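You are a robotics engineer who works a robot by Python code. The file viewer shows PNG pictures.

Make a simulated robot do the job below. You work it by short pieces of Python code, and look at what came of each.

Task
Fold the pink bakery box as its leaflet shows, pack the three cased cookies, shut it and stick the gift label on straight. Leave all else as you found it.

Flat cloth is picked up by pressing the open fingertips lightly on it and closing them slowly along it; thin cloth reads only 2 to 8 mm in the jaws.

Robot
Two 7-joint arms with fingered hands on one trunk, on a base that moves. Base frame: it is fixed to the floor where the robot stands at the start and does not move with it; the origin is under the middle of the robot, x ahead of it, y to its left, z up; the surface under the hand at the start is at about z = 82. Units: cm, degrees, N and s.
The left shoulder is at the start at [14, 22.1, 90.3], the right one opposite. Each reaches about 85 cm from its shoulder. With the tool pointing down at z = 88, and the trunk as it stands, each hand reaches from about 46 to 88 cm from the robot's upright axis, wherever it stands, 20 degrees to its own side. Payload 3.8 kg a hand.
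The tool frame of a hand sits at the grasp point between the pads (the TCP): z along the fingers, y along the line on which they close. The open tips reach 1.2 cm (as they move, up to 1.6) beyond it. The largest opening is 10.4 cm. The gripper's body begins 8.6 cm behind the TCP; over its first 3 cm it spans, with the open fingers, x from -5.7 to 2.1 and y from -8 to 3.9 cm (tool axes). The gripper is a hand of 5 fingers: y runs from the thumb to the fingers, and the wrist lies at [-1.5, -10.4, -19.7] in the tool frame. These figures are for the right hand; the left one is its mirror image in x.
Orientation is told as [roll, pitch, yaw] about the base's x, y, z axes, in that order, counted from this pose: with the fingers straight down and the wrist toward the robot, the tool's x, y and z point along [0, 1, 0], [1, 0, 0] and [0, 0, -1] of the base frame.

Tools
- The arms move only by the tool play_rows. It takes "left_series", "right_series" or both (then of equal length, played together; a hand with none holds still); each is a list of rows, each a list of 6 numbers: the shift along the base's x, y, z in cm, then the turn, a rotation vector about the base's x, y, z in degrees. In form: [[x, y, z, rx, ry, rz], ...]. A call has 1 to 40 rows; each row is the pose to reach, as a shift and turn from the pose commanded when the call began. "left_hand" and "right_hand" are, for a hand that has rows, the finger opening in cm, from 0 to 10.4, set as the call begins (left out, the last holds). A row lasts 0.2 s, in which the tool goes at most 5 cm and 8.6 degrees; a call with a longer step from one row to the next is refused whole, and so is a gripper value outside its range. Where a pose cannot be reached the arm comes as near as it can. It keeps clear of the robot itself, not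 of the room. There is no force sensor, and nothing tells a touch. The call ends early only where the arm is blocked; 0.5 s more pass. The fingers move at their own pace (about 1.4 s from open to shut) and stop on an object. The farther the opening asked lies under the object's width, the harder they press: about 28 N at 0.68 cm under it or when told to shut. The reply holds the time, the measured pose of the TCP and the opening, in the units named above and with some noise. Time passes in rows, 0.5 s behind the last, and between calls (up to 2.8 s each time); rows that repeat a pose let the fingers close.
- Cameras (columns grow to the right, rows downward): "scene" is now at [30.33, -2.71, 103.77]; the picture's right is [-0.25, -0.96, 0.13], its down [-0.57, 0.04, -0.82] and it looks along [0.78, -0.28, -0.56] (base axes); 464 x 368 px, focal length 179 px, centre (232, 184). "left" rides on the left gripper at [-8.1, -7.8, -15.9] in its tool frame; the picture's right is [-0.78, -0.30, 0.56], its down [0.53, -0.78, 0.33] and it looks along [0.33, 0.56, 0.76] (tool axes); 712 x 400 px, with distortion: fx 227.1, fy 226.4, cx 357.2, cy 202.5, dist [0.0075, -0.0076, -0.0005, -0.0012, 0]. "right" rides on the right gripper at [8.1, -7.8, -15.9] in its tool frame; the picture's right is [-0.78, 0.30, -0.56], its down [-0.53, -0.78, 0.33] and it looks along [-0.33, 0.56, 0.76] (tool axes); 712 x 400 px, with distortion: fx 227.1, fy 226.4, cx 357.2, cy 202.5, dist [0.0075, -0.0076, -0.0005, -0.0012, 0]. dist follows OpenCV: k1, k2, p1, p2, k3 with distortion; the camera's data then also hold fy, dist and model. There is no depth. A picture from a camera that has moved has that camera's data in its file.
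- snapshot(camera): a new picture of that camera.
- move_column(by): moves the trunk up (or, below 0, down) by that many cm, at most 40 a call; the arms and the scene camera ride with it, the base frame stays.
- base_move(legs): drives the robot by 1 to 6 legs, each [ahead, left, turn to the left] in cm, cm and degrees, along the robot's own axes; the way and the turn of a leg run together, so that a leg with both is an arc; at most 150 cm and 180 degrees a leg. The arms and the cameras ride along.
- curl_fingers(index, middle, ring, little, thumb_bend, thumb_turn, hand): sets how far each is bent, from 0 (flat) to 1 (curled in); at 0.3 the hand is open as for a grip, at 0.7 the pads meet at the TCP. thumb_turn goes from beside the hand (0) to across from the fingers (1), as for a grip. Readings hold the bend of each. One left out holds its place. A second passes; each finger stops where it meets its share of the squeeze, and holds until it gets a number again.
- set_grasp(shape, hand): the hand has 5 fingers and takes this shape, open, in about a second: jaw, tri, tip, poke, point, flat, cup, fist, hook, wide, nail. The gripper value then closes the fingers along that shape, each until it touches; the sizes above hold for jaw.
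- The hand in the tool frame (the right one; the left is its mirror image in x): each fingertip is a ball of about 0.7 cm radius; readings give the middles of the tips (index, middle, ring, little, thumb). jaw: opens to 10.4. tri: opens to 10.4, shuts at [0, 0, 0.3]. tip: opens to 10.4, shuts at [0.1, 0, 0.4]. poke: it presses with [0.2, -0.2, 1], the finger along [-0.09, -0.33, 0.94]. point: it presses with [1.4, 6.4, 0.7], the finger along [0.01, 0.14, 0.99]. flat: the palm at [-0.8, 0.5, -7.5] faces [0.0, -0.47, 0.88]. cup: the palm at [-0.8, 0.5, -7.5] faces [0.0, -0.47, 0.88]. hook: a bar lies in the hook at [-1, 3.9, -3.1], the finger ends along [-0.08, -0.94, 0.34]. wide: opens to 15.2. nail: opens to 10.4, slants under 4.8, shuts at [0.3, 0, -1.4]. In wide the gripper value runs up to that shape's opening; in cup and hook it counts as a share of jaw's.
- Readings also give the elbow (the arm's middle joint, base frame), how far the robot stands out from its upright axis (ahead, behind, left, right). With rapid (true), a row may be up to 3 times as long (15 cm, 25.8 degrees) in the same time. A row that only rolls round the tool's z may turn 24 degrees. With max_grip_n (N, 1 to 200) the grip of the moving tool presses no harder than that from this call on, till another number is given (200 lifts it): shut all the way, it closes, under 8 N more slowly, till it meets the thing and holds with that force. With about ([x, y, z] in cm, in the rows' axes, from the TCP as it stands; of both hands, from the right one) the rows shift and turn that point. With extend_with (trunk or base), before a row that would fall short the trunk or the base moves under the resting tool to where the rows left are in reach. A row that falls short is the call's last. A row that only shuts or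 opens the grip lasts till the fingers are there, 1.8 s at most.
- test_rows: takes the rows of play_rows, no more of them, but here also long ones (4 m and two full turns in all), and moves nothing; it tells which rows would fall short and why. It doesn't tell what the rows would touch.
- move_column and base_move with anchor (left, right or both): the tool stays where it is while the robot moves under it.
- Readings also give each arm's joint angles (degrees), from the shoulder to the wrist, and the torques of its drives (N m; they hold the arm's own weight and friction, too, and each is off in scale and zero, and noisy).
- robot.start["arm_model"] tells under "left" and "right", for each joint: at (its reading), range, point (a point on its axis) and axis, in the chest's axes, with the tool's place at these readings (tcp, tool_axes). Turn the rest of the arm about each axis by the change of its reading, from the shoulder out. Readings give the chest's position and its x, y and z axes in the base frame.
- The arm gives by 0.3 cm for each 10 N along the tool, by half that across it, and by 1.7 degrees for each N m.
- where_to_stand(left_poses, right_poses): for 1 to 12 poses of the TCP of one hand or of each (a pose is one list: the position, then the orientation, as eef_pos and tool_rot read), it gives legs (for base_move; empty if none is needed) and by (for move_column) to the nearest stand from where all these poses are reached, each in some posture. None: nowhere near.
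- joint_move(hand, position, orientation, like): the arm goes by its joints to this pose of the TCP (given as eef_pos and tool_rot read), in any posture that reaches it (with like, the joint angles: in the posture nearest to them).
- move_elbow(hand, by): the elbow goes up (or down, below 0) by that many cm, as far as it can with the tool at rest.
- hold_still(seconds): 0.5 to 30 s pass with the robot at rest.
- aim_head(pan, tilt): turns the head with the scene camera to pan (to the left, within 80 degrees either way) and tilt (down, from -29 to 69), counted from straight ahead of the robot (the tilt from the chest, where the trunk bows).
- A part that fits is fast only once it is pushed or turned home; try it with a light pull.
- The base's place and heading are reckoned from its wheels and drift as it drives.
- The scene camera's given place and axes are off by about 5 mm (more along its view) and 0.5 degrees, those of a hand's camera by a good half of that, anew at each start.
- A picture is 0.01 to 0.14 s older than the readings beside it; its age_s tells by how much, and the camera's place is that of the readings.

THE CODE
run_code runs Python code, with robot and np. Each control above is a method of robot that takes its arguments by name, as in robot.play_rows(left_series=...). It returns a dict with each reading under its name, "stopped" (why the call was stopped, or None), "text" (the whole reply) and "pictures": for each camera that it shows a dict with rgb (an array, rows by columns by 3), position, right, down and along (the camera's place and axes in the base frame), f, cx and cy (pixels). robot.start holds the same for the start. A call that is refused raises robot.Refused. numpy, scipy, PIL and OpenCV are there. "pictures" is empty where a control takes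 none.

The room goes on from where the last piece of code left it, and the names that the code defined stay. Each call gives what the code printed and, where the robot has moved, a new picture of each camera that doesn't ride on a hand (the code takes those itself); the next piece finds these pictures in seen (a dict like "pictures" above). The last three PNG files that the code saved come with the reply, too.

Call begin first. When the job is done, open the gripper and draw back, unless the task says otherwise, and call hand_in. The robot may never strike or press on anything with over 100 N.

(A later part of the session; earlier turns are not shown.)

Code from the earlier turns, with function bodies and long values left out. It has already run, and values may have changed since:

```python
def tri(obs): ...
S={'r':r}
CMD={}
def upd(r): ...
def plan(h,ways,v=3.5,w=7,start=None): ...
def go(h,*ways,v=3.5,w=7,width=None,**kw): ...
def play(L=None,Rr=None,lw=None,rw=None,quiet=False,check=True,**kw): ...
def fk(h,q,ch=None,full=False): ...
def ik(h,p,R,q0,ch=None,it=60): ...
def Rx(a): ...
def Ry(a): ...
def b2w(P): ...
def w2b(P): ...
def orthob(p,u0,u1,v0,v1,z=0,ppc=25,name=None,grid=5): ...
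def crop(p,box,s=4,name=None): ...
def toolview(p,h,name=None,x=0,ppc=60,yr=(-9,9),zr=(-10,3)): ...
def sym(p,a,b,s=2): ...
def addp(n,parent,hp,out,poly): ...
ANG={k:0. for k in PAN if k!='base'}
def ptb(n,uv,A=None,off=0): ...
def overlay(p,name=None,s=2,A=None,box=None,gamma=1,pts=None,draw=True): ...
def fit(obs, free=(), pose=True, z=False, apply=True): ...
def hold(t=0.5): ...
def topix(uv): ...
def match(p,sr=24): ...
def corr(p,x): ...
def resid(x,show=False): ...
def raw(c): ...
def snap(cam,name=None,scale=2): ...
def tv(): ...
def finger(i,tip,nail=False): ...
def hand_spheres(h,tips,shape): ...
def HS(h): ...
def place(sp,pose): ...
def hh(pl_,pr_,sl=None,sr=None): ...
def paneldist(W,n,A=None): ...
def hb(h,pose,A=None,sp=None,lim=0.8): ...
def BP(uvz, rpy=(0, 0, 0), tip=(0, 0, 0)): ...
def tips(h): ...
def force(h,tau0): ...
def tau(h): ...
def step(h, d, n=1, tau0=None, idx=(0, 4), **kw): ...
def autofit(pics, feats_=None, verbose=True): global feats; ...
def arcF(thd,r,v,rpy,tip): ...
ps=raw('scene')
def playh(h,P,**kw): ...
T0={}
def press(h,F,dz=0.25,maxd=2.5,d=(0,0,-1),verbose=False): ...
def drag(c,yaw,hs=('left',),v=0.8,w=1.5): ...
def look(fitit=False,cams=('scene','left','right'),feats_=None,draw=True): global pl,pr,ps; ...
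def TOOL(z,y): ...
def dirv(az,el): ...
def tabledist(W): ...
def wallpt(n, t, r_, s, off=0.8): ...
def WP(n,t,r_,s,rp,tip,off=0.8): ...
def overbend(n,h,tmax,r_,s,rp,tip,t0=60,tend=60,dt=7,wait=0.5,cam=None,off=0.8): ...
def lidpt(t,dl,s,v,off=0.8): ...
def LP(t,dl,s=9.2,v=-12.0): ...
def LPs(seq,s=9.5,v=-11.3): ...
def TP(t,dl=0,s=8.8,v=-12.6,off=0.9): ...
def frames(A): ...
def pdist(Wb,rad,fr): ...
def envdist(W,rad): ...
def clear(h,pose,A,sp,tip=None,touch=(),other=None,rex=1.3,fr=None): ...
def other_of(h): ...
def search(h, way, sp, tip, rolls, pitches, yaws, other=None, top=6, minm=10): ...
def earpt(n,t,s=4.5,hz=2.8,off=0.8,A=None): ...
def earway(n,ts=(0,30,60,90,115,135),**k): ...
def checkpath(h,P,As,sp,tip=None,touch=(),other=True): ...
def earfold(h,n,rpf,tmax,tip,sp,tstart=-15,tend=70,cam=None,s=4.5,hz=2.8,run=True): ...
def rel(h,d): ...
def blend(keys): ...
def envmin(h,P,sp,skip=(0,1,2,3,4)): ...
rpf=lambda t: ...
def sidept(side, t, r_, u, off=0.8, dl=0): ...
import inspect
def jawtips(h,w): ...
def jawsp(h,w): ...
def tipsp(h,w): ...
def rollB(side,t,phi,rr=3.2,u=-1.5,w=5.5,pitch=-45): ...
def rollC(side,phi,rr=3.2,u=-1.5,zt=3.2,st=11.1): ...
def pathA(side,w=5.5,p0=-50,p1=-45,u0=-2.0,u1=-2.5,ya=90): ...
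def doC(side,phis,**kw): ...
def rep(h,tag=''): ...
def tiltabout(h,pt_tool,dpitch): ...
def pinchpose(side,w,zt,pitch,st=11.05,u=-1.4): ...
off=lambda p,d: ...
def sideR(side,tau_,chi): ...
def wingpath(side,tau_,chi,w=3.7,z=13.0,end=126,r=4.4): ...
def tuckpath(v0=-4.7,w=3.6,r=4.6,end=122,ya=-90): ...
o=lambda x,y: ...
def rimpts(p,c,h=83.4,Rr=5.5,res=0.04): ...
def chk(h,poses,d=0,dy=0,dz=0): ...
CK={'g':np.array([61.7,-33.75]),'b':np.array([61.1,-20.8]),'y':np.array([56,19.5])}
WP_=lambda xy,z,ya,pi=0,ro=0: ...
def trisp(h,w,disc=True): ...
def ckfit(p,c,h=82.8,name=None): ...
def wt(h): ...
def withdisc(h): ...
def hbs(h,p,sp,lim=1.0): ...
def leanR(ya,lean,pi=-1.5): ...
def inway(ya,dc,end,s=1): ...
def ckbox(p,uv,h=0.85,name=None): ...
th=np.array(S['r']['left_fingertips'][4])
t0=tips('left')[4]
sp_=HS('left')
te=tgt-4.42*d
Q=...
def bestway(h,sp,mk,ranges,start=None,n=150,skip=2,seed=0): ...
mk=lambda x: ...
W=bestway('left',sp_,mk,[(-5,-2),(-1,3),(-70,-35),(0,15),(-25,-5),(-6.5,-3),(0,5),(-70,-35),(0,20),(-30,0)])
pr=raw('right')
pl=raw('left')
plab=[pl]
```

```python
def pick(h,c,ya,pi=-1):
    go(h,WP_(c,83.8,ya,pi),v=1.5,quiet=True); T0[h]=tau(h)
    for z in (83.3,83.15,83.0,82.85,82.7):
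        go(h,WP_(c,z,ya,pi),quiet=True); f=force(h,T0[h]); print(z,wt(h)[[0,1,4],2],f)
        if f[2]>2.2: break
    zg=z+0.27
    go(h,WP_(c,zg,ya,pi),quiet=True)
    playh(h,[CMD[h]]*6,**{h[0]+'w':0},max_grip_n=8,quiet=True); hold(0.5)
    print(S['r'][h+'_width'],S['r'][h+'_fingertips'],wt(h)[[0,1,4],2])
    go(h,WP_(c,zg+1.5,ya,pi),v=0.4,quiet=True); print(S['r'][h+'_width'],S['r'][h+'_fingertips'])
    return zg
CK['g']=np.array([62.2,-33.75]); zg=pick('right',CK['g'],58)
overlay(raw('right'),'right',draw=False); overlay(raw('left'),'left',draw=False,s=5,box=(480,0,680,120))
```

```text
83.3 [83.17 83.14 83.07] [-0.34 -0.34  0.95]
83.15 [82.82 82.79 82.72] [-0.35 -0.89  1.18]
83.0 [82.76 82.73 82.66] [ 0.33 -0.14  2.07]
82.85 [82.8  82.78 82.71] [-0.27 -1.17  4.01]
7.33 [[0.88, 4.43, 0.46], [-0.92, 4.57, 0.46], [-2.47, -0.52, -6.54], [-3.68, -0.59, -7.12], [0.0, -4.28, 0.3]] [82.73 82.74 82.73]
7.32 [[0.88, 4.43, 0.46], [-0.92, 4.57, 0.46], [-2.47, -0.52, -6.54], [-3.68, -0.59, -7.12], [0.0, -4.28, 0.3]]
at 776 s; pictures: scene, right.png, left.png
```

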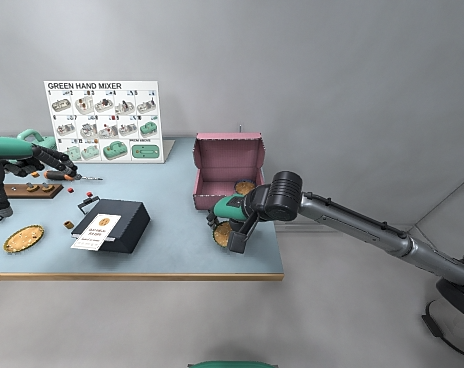

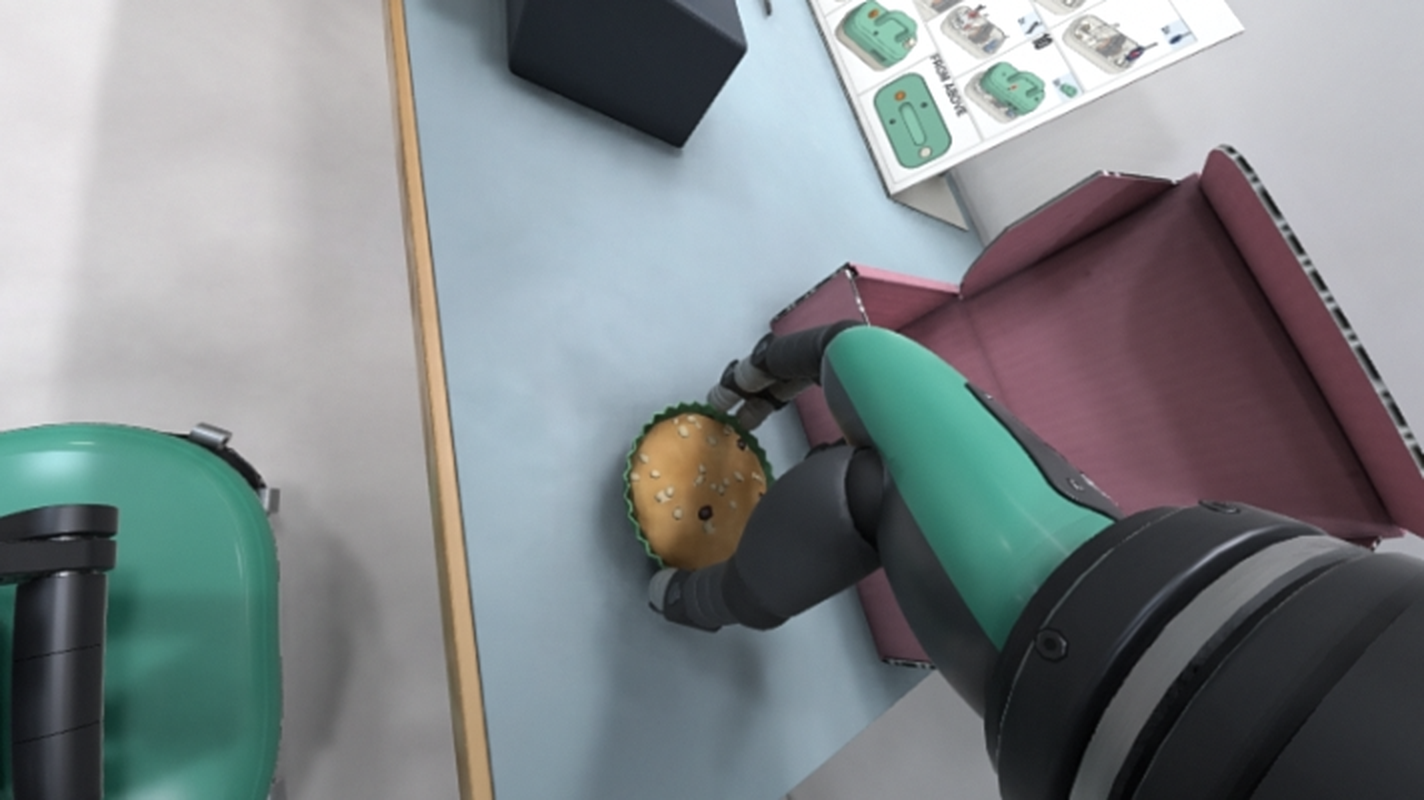

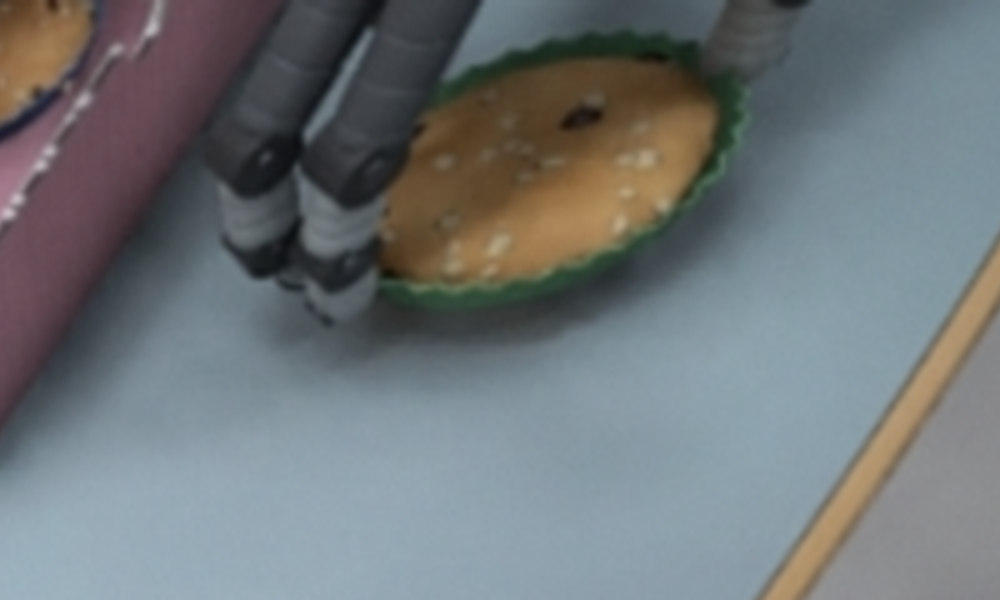

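```python
sp,dc=withdisc('right'); dc=np.array([0,0.1,1.1])
sp=np.vstack([HS('right'),[(3.5*np.cos(a),0.1+3.5*np.sin(a),0.65,0.45,4) for a in np.linspace(0,6.28,24)]])
W=inway(48,dc,(-0.1,3.2),s=-1)
Q=plan('right',[(CMD['right'][0]+[0,-1,7.5],CMD['right'][1])]+W,v=1.5,w=4)
print([round(float(clear('right',p,ANG,sp)[0]),1) for p in Q])
play(Rr=Q,quiet=True); T0['right']=tau('right')
Pd=BP((-0.1,3.2,0.15),leanR(48,0,-1),dc)
go('right',Pd,v=0.4,quiet=True); print(force('right',T0['right']),tips('right')[[0,1,4]])
play(Rr=[Pd]*3,rw=8.7,quiet=True)
go('right',off(Pd,(0,0,1.6)),v=0.7,quiet=True)
pr=raw('right'); print(ckbox(pr,(0,3.2),name='c1')); overlay(pr,'right')
```

```text
[1.1, 2.4, 3.6, 4.7, 5.2, 5.8, 5.0, 4.4, 3.9, 3.6, 3.5, 3.5, 3.1, 2.7, 2.2, 1.7, 1.2, 0.9, 0.5, 0.2, 0.7, 1.1, 1.2, 1.2, 1.5, 1.3, 0.6]
[1.24 1.03 1.98] [[ 2.08  7.28  0.94]
 [ 3.51  6.1   0.86]
 [-3.11  0.11  0.8 ]]
(array([-0.57,  2.82]), 3.493649597167969)
at 786 s; pictures: scene, c1.png, right.png
```

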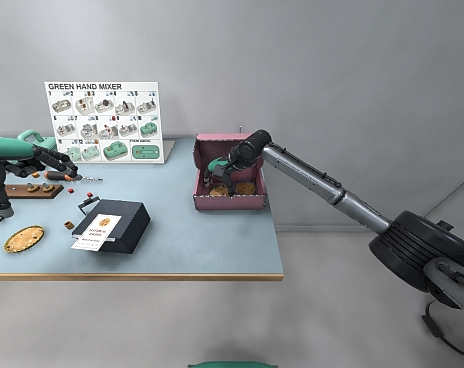

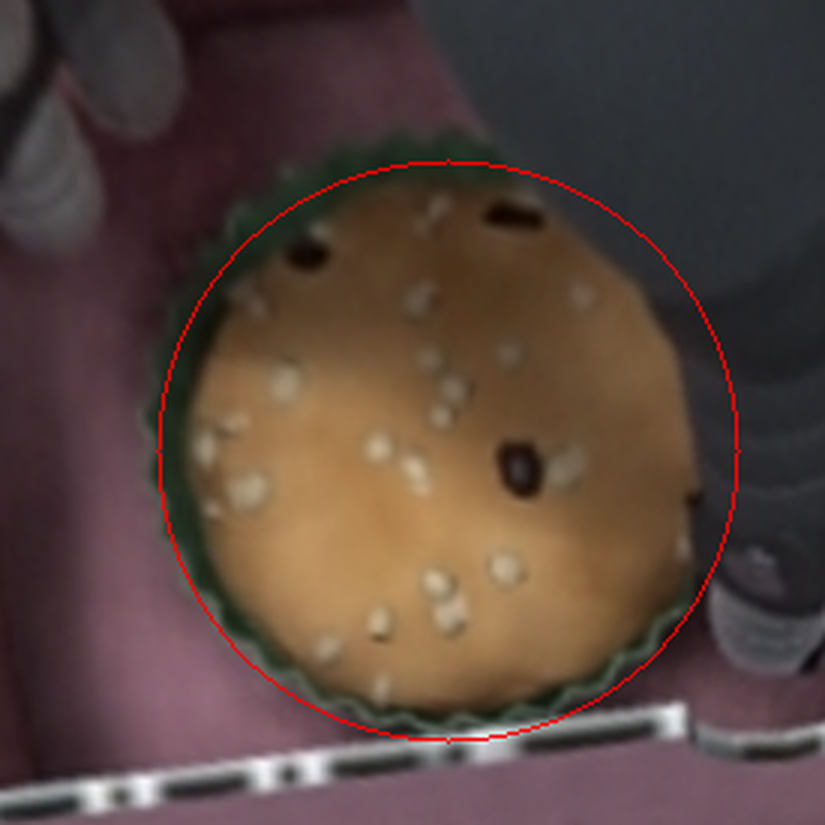

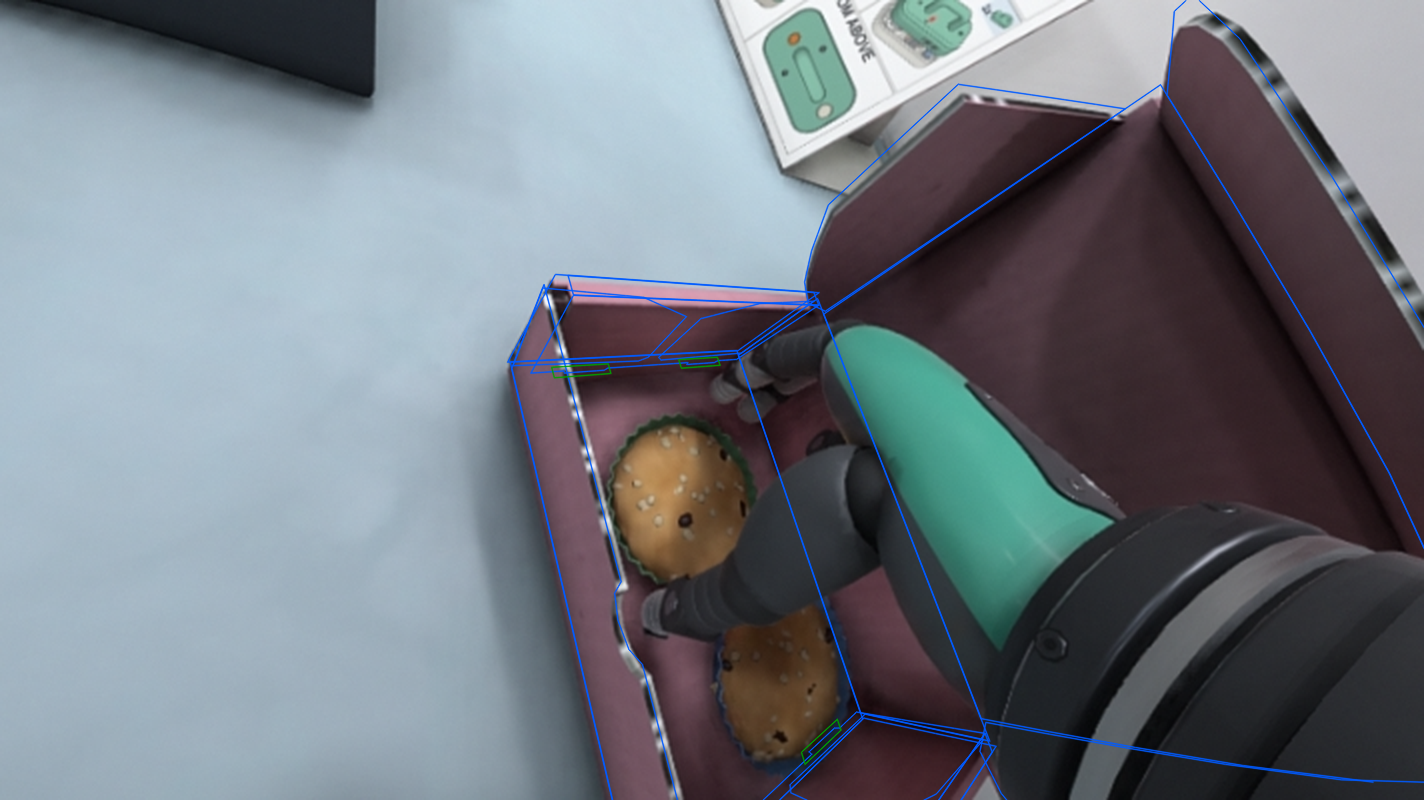

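```python
upd(robot.curl_fingers(index=0.82,middle=0.85,thumb_bend=0.35,hand='right')); hold(1.5)
th=np.array(S['r']['right_fingertips'][4]); sp_=HS('right'); print(th,S['r']['right_bend'])
t0=np.array([-4.0,-0.2]); te=np.array([-1.05,2.4])
W=[BP((*t0,2.0),leanR(48,0),th),BP((*t0,0.85),leanR(48,0),th)]+[BP((*(t0+(te-t0)*s),0.85),leanR(48,6*s,-1.5-23*s),th) for s in (0.33,0.66,1)]
print([hbs('right',p,sp_,0.8) for p in W])
go('right',*W,v=0.6,w=3,quiet=True); print(tips('right')[4],force('right',T0['right']))
mk=lambda x:[BP((-2.3,1.3,1.8),leanR(48,6,-24),th),BP((x[0],-x[1],5),leanR(-x[2],x[3],x[4]),th),BP((x[5],-x[6],7.8),leanR(-x[7],x[8],x[9]),th),BP((-13,-x[6]-4,9),leanR(48,5,-5),th)]
W=bestway('right',sp_,mk,[(-5,-2),(-1,3),(-70,-35),(0,15),(-25,-5),(-6.5,-3),(0,5),(-70,-35),(0,20),(-30,0)])
go('right',*W,v=1.5,w=4,quiet=True)
go('right',BP((-8,-16,12),(0,0,75)),quiet=True)
look(cams=('scene','right'))
```

```text
[-0.03 -5.37  0.31] [0.72, 0.72, 0.95, 0.96, 0.35, 0.98]
[{'lid': (0.8, 'palm')}, {}, {}, {}, {}]
[-1.22  2.54  1.13] [-1.56 -1.31  3.66]
best 1.01 [ -3.7  -0.3 -54.7  15.  -24.3  -4.1   0.  -35.   15.5 -28.8]
at 798 s; pictures: scene, scene.png, right.png
```

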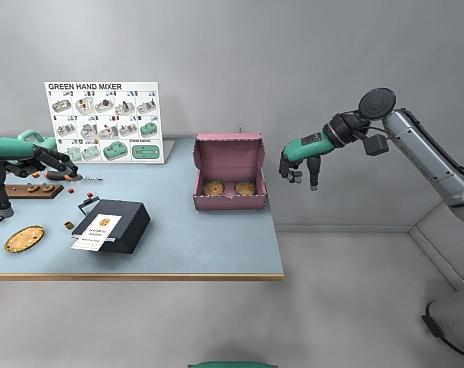

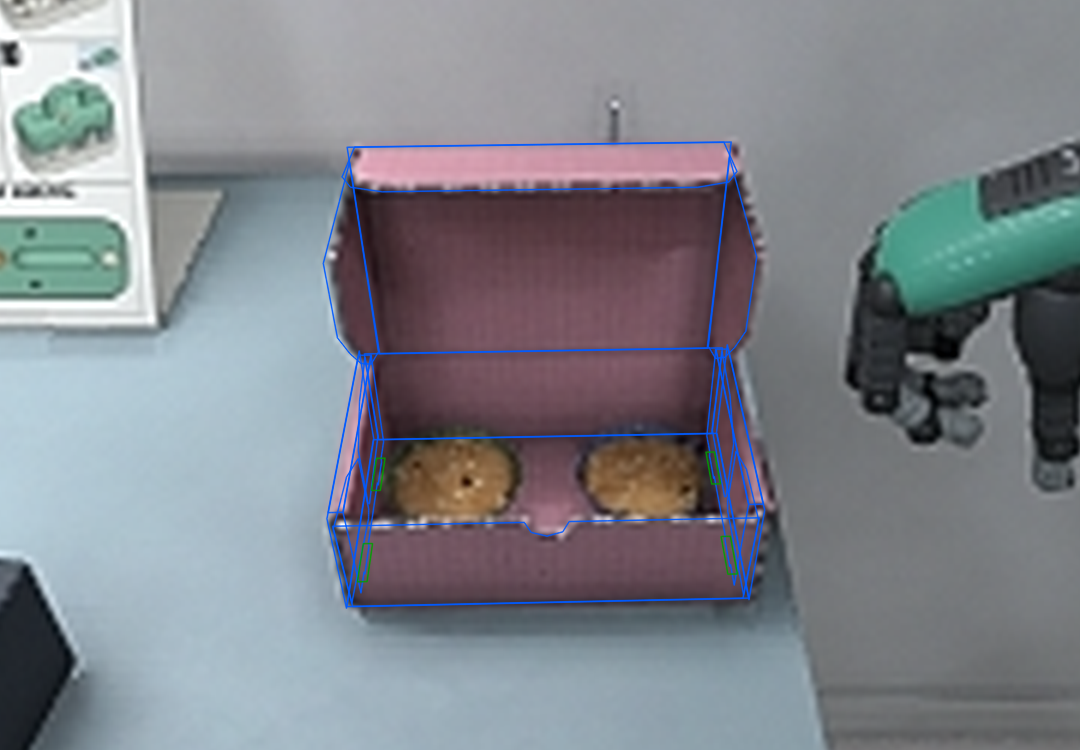

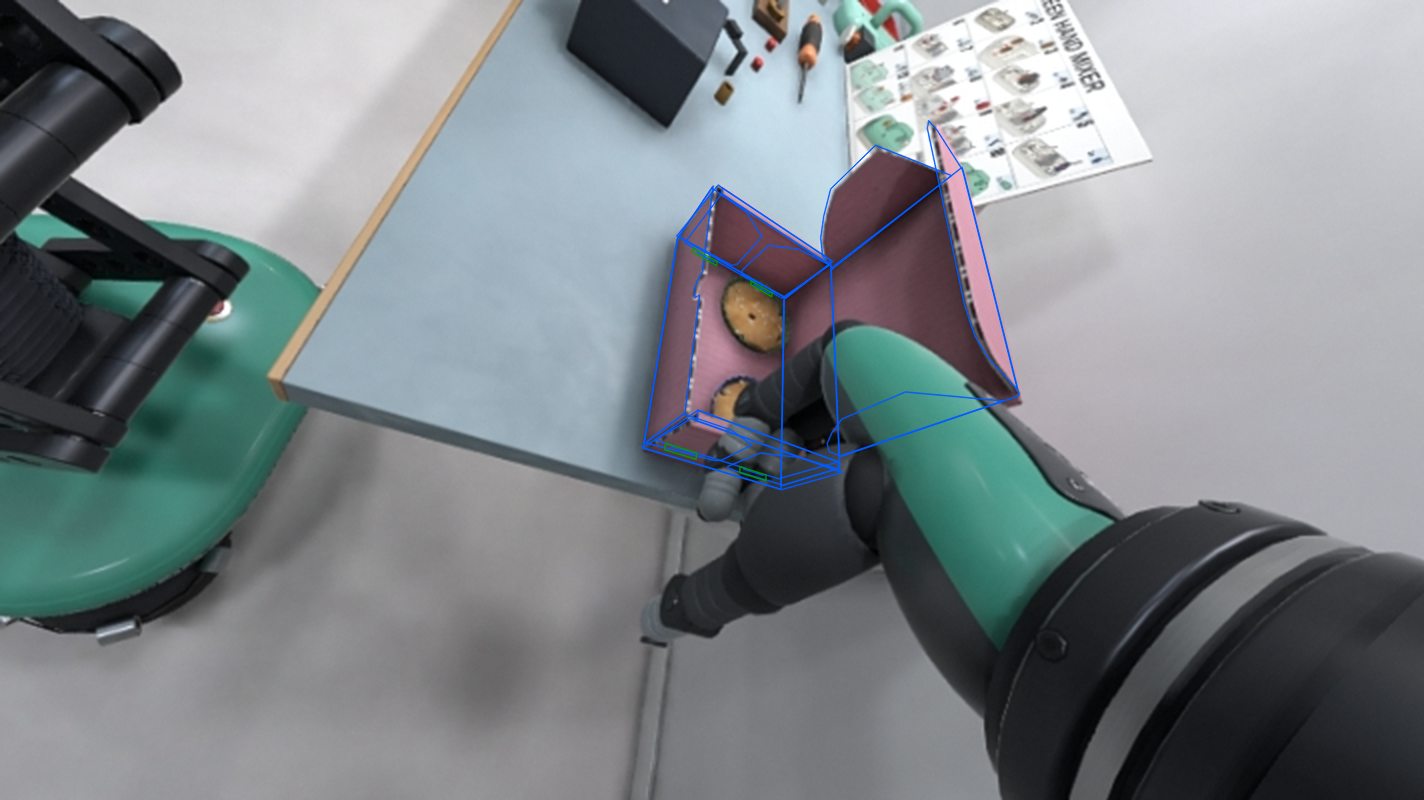

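```python
pl=raw('left'); print(ckfit(pl,CK['y'],name='c1'),ckfit(ps,CK['y']),S['r']['left_joint angles'])
for ya in (-20,0,20,35):
    q=S['r']['left_joint angles']
    for p in plan('left',[WP_(CK['y'],92,ya),WP_(CK['y'],83,ya)]): q,e,m=ik('left',*p,q,it=25)
    print(ya,q.round(),round(m),np.round(fk('left',q,full=True)[2][[3,5]]))
```

```text
(array([55.85, 19.34]), 4.029013671875) (array([56.11, 19.25]), 4.174879760742187) [62.9, 108.0, -43.4, 120.0, 110.9, -57.0, -10.8]
-20 [ 73. 100. -82.  88. 127. -46. -56.] 37 [[ 18.  12. 113.]
 [ 47.  24. 103.]]
0 [ 69. 105. -79.  98. 110. -34. -23.] 42 [[ 16.  11. 114.]
 [ 46.  21. 103.]]
20 [ 53. 108. -68. 106.  81. -29.  25.] 38 [[ 17.  11. 117.]
 [ 46.  17. 103.]]
35 [ 48. 108. -63. 110.  62. -36.  56.] 34 [[ 17.  11. 117.]
 [ 47.  15. 103.]]
at 798 s; pictures: c1.png
```

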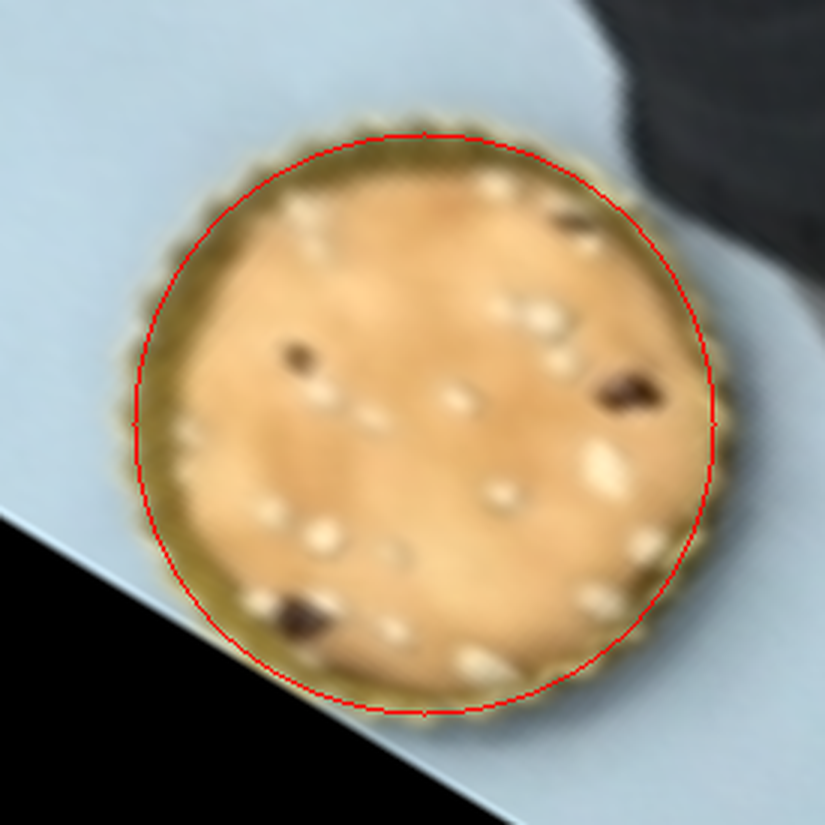

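```python
CK['y']=np.array([55.9,19.35])
go('left',WP_(CK['y'],97,0),width=9.8,quiet=True); plab.append(raw('left'))
go('left',WP_(CK['y'],87,0),v=2.5,quiet=True); print(S['r']['left_fingertips'],S['r']['left_joint angles'])
pl=raw('left'); print(ckfit(pl,CK['y'],name='c1')); overlay(pl,'left',draw=False); plab.append(pl)
```

```text
[[-0.72, 5.54, 0.35], [0.83, 5.66, 0.42], [2.44, -0.73, -5.52], [3.69, -0.85, -6.18], [0.04, -5.69, 0.22]] [59.6, 109.1, -66.9, 100.1, 113.9, -36.7, -22.3]
(array([55.94, 19.13]), 4.0311328125)
at 801 s; pictures: scene, c1.png, left.png
```

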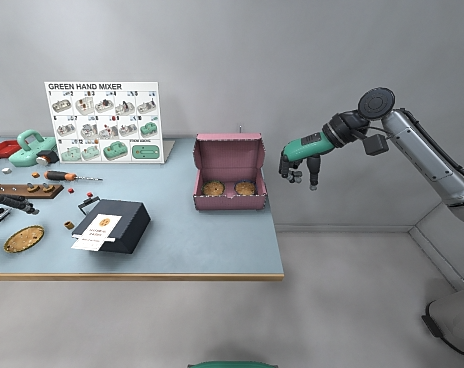

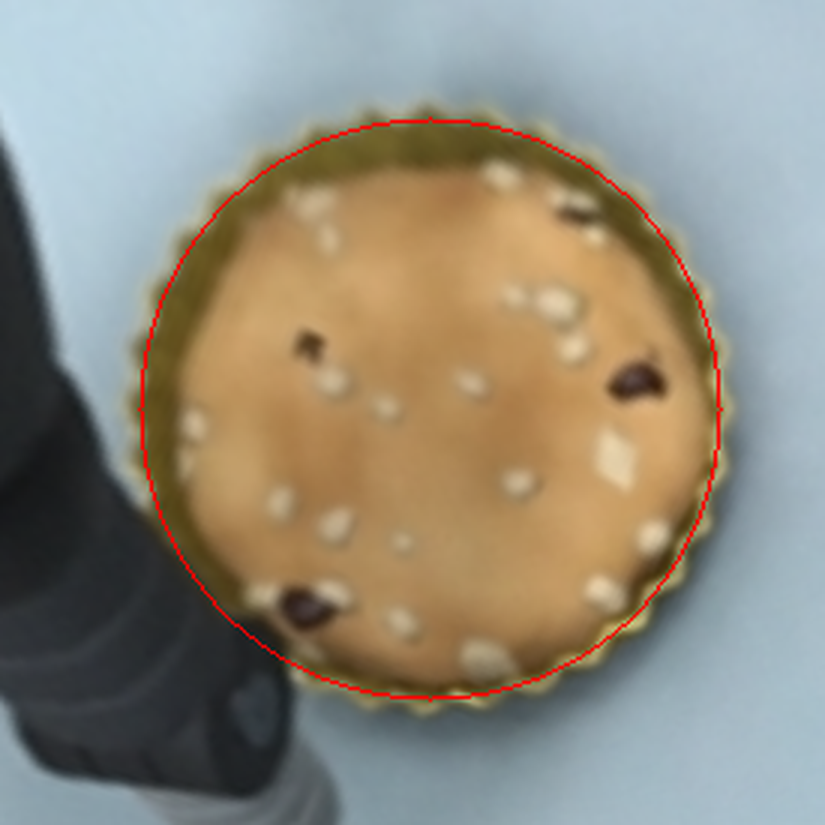

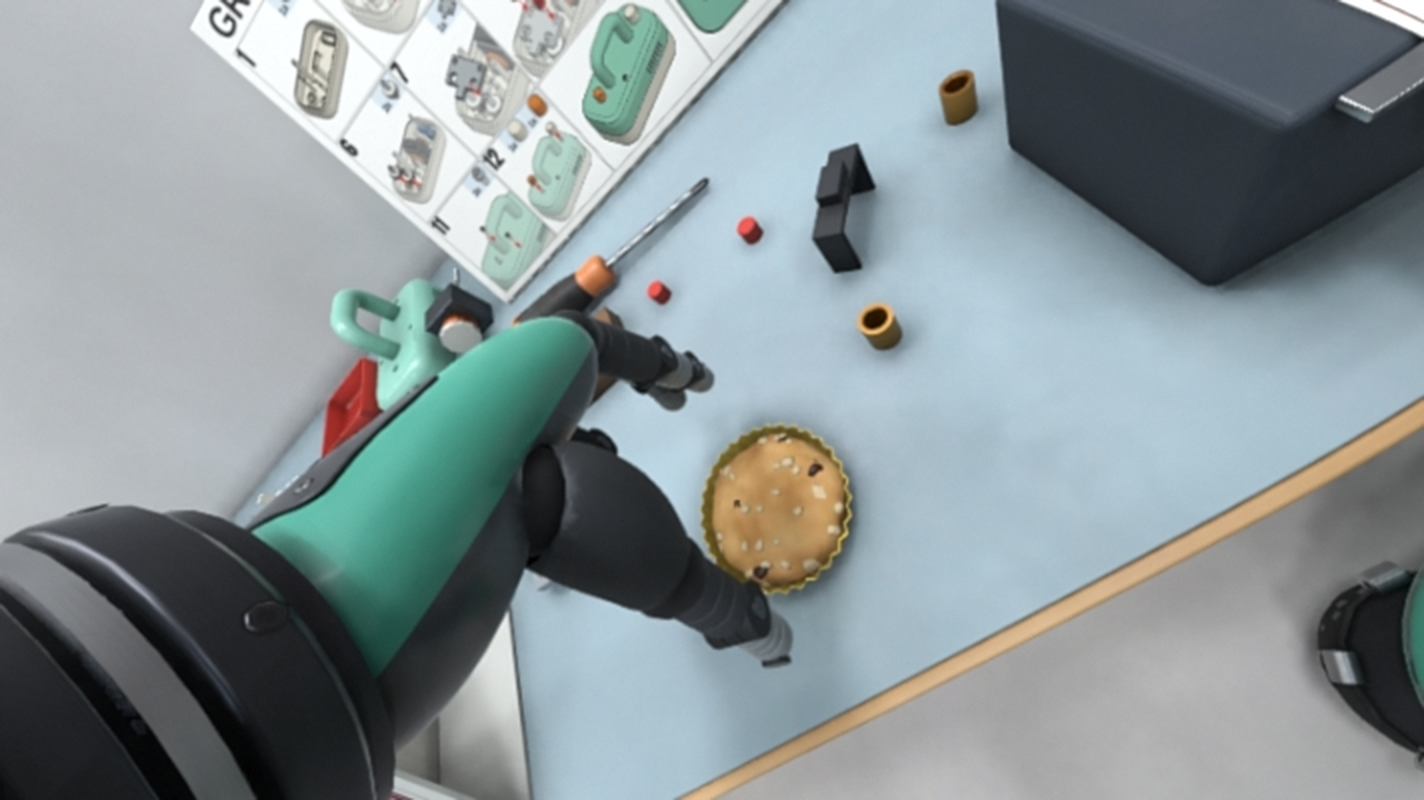

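```python
CK['y']=np.array([55.95,19.15]); zg=pick('left',CK['y'],0)
overlay(raw('left'),'left',draw=False)
print('green',ckbox(pr,(2.3,5.2),name='c1'),'blue',ckbox(ps,(2.3,-5.2)),ckbox(ps,(2.3,5.2)))
```

```text
83.3 [83.12 83.05 83.09] [-0.59  0.01  0.56]
83.15 [83.01 82.94 82.98] [-0.46 -0.07  0.7 ]
83.0 [82.89 82.82 82.86] [-0.64 -0.05  0.57]
82.85 [82.79 82.72 82.74] [-0.58  0.18  2.34]
7.34 [[-0.98, 3.44, 0.39], [0.84, 3.44, 0.45], [2.35, -0.61, -6.39], [3.6, -0.7, -6.89], [0.0, -5.37, 0.33]] [82.86 82.79 82.78]
7.36 [[-0.98, 3.44, 0.39], [0.84, 3.44, 0.45], [2.53, -0.54, -6.5], [3.62, -0.63, -6.98], [-0.06, -5.4, 0.32]]
green (array([2.14, 5.08]), 3.513865966796875) blue (array([ 1.69, -5.47]), 3.2649874877929688) (array([1.81, 5.1 ]), 3.4478518676757814)
at 809 s; pictures: scene, left.png, c1.png
```

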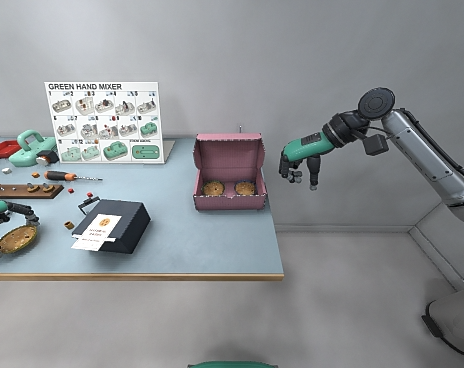

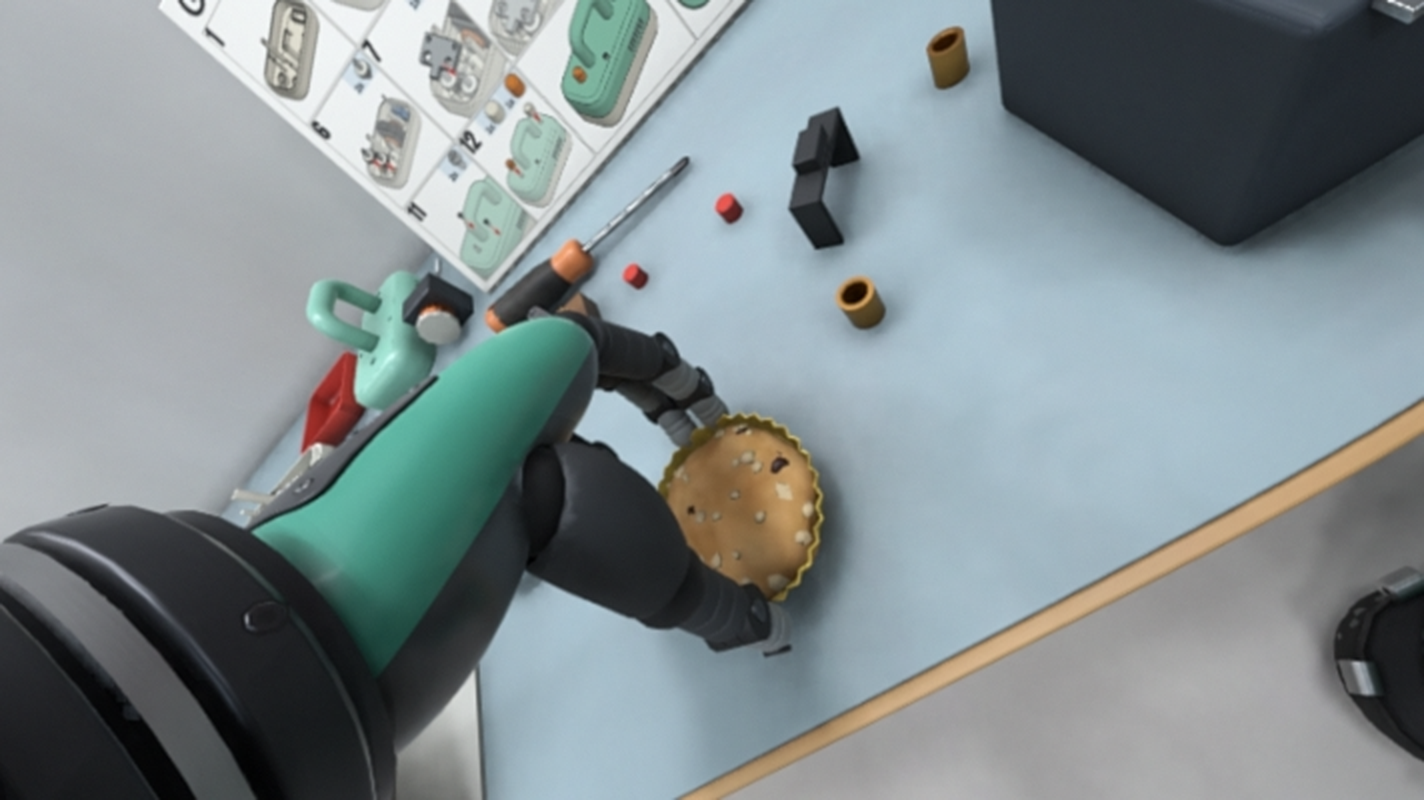

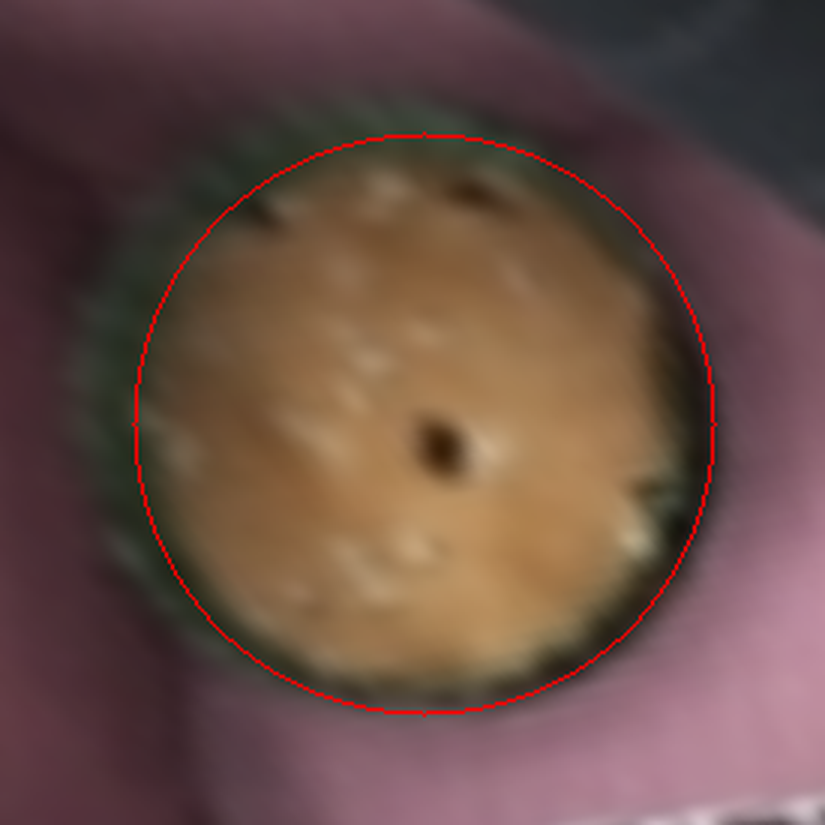

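```python
dc=np.array([-0.05,-1.0,1.1])
sp=np.vstack([HS('left'),[(dc[0]+3.5*np.cos(a),dc[1]+3.5*np.sin(a),0.65,0.45,4) for a in np.linspace(0,6.28,24)]])
go('left',WP_(CK['y'],97,0),WP_((57,0),98,-20),WP_((61,-18),97,-42),v=2.5,quiet=True); print(S['r']['left_width'],S['r']['left_joint angles'])
mk=lambda x:[BP((-10,5,9.5),leanR(x[0],10),dc),BP((-6,0.5,8.3),leanR(x[0],x[1]),dc),BP((x[2],-0.15,x[3]),leanR(x[0],x[1]),dc),BP((x[4],-0.15,6.3),leanR(x[5],x[6]),dc),BP((x[7],-0.15,4),leanR(x[8],x[9]),dc),BP((-1.75,-0.15,1.9),leanR(x[10],0),dc)]
W=bestway('left',sp,mk,[(-65,-35),(8,22),(-3.2,-1.8),(7.2,9),(-2.3,-1.2),(-65,-40),(4,20),(-2,-1),(-65,-45),(0,12),(-65,-45)],n=200,skip=4)
print(hbs('left',W[-1],sp))
```

```text
7.35 [63.7, 70.1, -39.4, 128.5, 86.7, -72.6, 5.2]
best 0.56 [-43.3  22.   -3.2   8.3  -1.4 -40.   20.   -1.8 -58.   11.2 -58.3]
{'F': (0.9, 'thumb'), 'tuck': (0.9, 'wrist')}
at 814 s; pictures: scene
```

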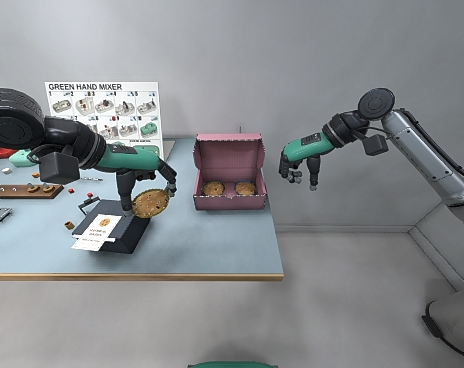

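```python
Win=W
go('left',*W,v=1.5,w=4,quiet=True); T0['left']=tau('left')
look(cams=('left','right'))
```

```text
left pos [ 77.25 -33.69  89.22] rpy [  5.4  -0.5 -49.6] err [ 0.   -0.33  3.99] [ 4.22 -3.51  1.31] w 5.59 elbow [47.11, -3.32, 100.91]
STOPPED: stopped in row 26 (left hand): the arm was blocked; the commanded pose is now the measured one
Traceback (most recent call last):
  File "code169", line 2, in <module>
    go('left',*W,v=1.5,w=4,quiet=True); T0['left']=tau('left')
    ~~^^^^^^^^^^^^^^^^^^^^^^^^^^^^^^^^
  File "code5", line 46, in go
    return play(L=P,lw=width,**kw) if h=='left' else play(Rr=P,rw=width,**kw)
           ~~~~^^^^^^^^^^^^^^^^^^^
  File "code14", line 25, in play
    raise RuntimeError('stopped/short: %s'%r['stopped'])
RuntimeError: stopped/short: stopped in row 26 (left hand): the arm was blocked; the commanded pose is now the measured one
at 820 s; pictures: scene
```

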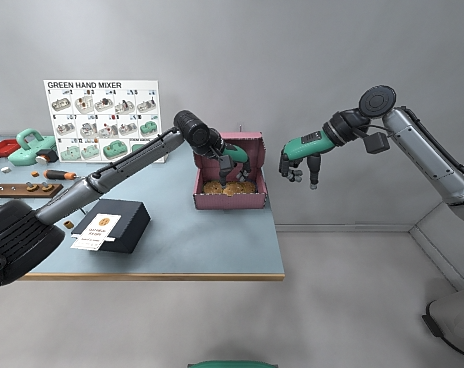

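```python
print(S['r']['text'][-900:]); print(tips('left'),S['r']['left_fingertips'],S['r']['left_bend'])
look(draw=True)
overlay(pl,'left',draw=False)
```

```text
91]
right_eef_pos: [72.57, -48.86, 94.03]
right_tool_rot: [0.1, 0.0, 82.8]
right_width: 3.08
right_shape: fingers
right_bend: [0.82, 0.85, 0.95, 0.96, 0.34, 1.0]
right_fingertips: [[0.46, -1.39, -1.75], [-0.92, -1.24, -2.85], [-2.52, -0.66, -5.5], [-3.64, -0.76, -6.16], [-0.13, -5.43, 0.38]]
right_joint angles: [63.9, 42.7, -35.4, 99.0, 87.8, -88.6, -34.2]
right_joint torques: [14.5, 2.48, 6.98, 2.95, 0.6, 0.45, 0.04]
right_elbow: [49.36, -77.5, 99.23]
left joints allow a turn about the tool's z of: [90.0, -130.0]
trunk travel left (down, up): [-19.2, 26.5]
robot x, y, heading: [19.51, -39.97, 6.0]
stands out: [64.0, 37.0, 41.1, 48.6]
chest position: [21.87, -39.58, 111.54]
chest axes: [[0.9768, 0.1031, -0.1879], [-0.1051, 0.9945, -0.0005], [0.1868, 0.0202, 0.9822]]
head pan, tilt: [-0.1, 32.0]
stopped in row 26 (left hand): the arm was blocked; the commanded pose is now the measured one
[[-0.52 -3.76  6.68]
 [ 0.96 -2.76  6.77]
 [ 0.03  0.13 13.81]
 [ 0.86  0.91 14.3 ]
 [-3.36  1.91  6.57]] [[-0.78, 2.47, 0.29], [1.01, 2.44, 0.37], [2.46, -0.43, -6.59], [3.62, -0.63, -6.98], [-0.09, -3.83, 0.41]] [0.57, 0.57, 1.0, 1.0, 0.43, 0.99]
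at 821 s; pictures: scene.png, right.png, left.png
```

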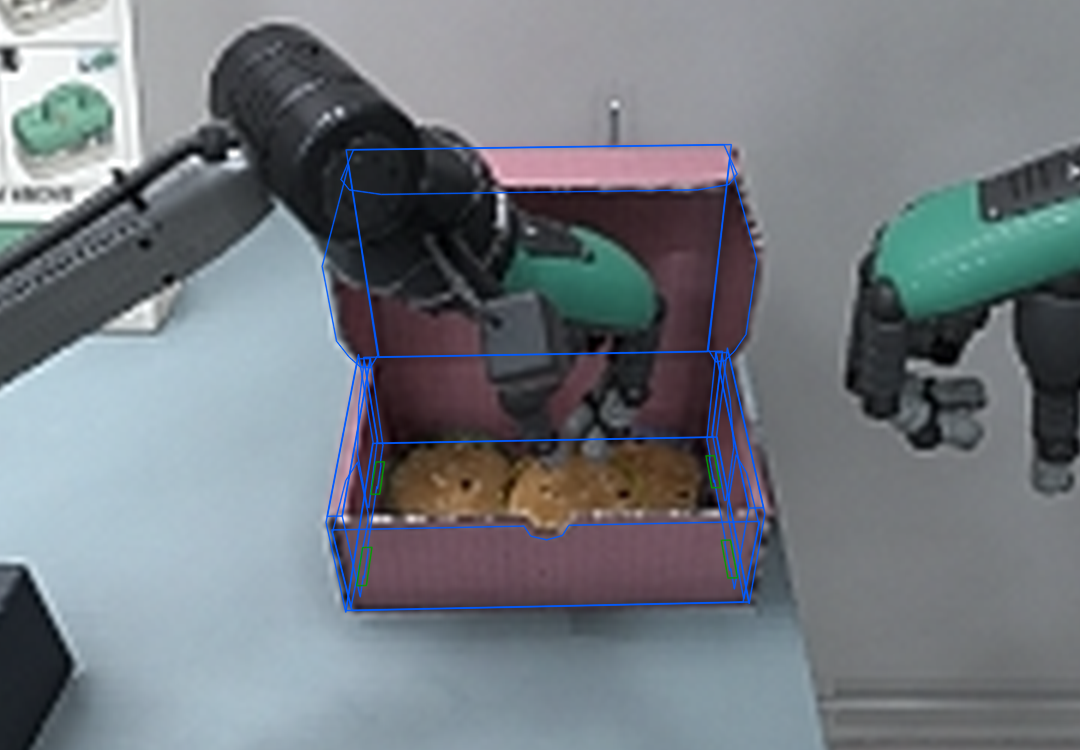

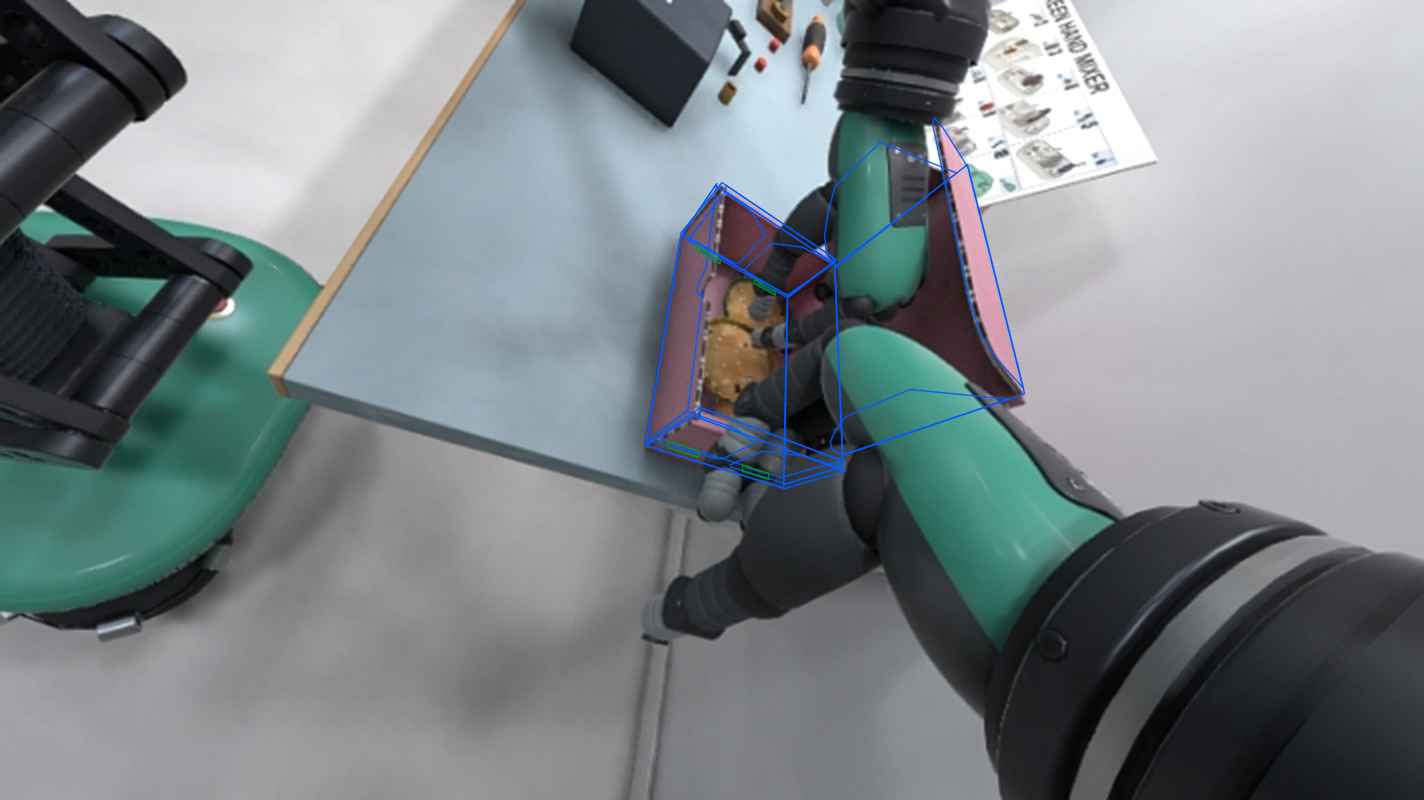

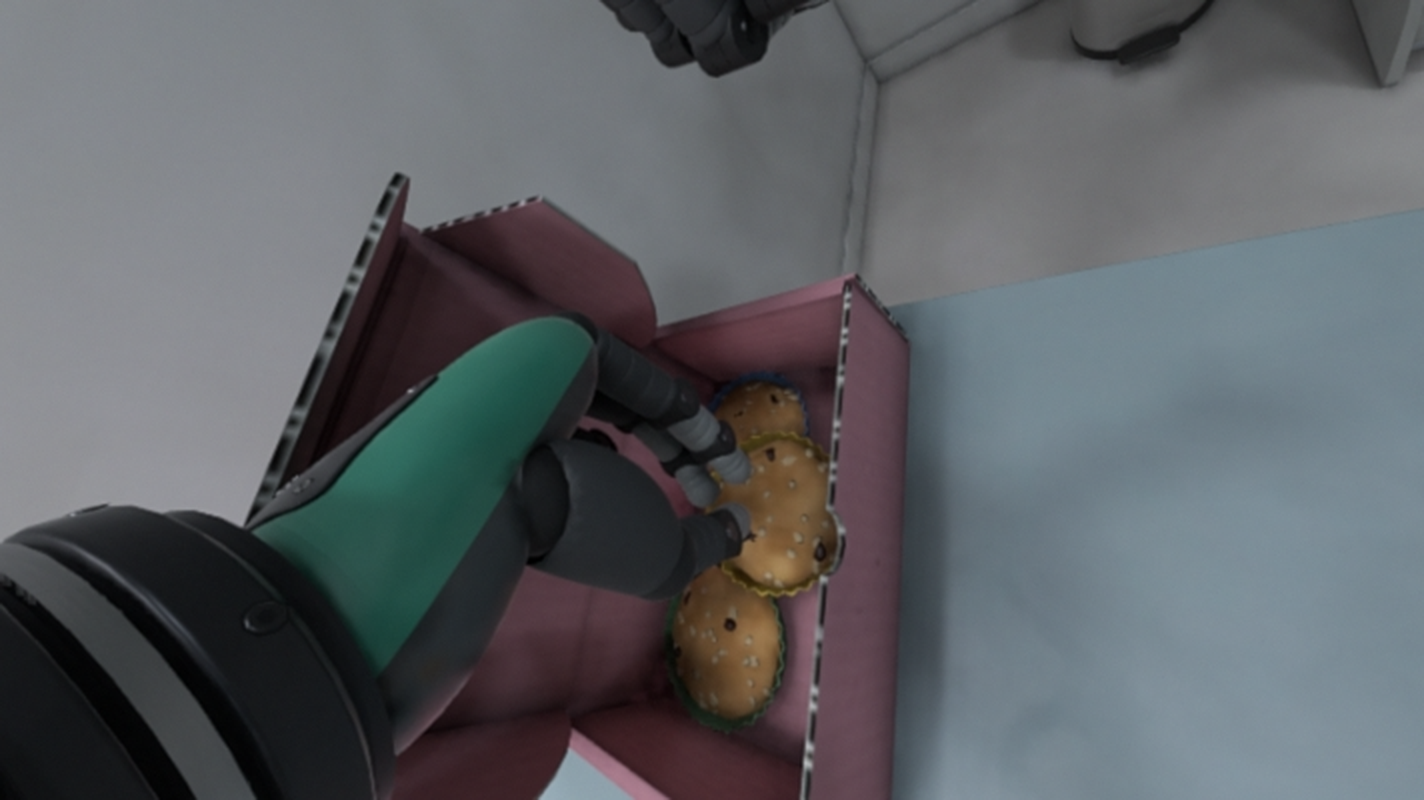

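```python
st=WP_((61,-18),97,-42); Q=plan('left',Win,1.5,4,start=st); print(len(Q))
for k in range(17,len(Q)):
    p=Q[k]; print(k+1,w2b(p[0]+p[1]@dc).round(1),hbs('left',p,sp,1.0))
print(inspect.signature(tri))
overlay(pl,'l1',s=6,box=(310,170,450,380),draw=False,gamma=0.8); overlay(pr,'r1',s=10,box=(330,120,420,220),draw=False,gamma=0.8); overlay(ps,'s1',s=12,box=(190,160,275,215),draw=False,gamma=0.8)
print(S['r']['left_joint torques'])
```

```text
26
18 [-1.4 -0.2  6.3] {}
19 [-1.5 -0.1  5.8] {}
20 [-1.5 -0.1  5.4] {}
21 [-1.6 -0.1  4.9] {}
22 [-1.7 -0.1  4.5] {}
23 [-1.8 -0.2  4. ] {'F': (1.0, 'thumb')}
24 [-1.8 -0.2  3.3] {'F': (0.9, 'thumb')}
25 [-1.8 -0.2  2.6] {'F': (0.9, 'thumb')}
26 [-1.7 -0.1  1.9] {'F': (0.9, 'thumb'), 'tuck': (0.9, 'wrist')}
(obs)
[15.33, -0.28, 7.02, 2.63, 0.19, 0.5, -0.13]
at 821 s; pictures: l1.png, r1.png, s1.png
```

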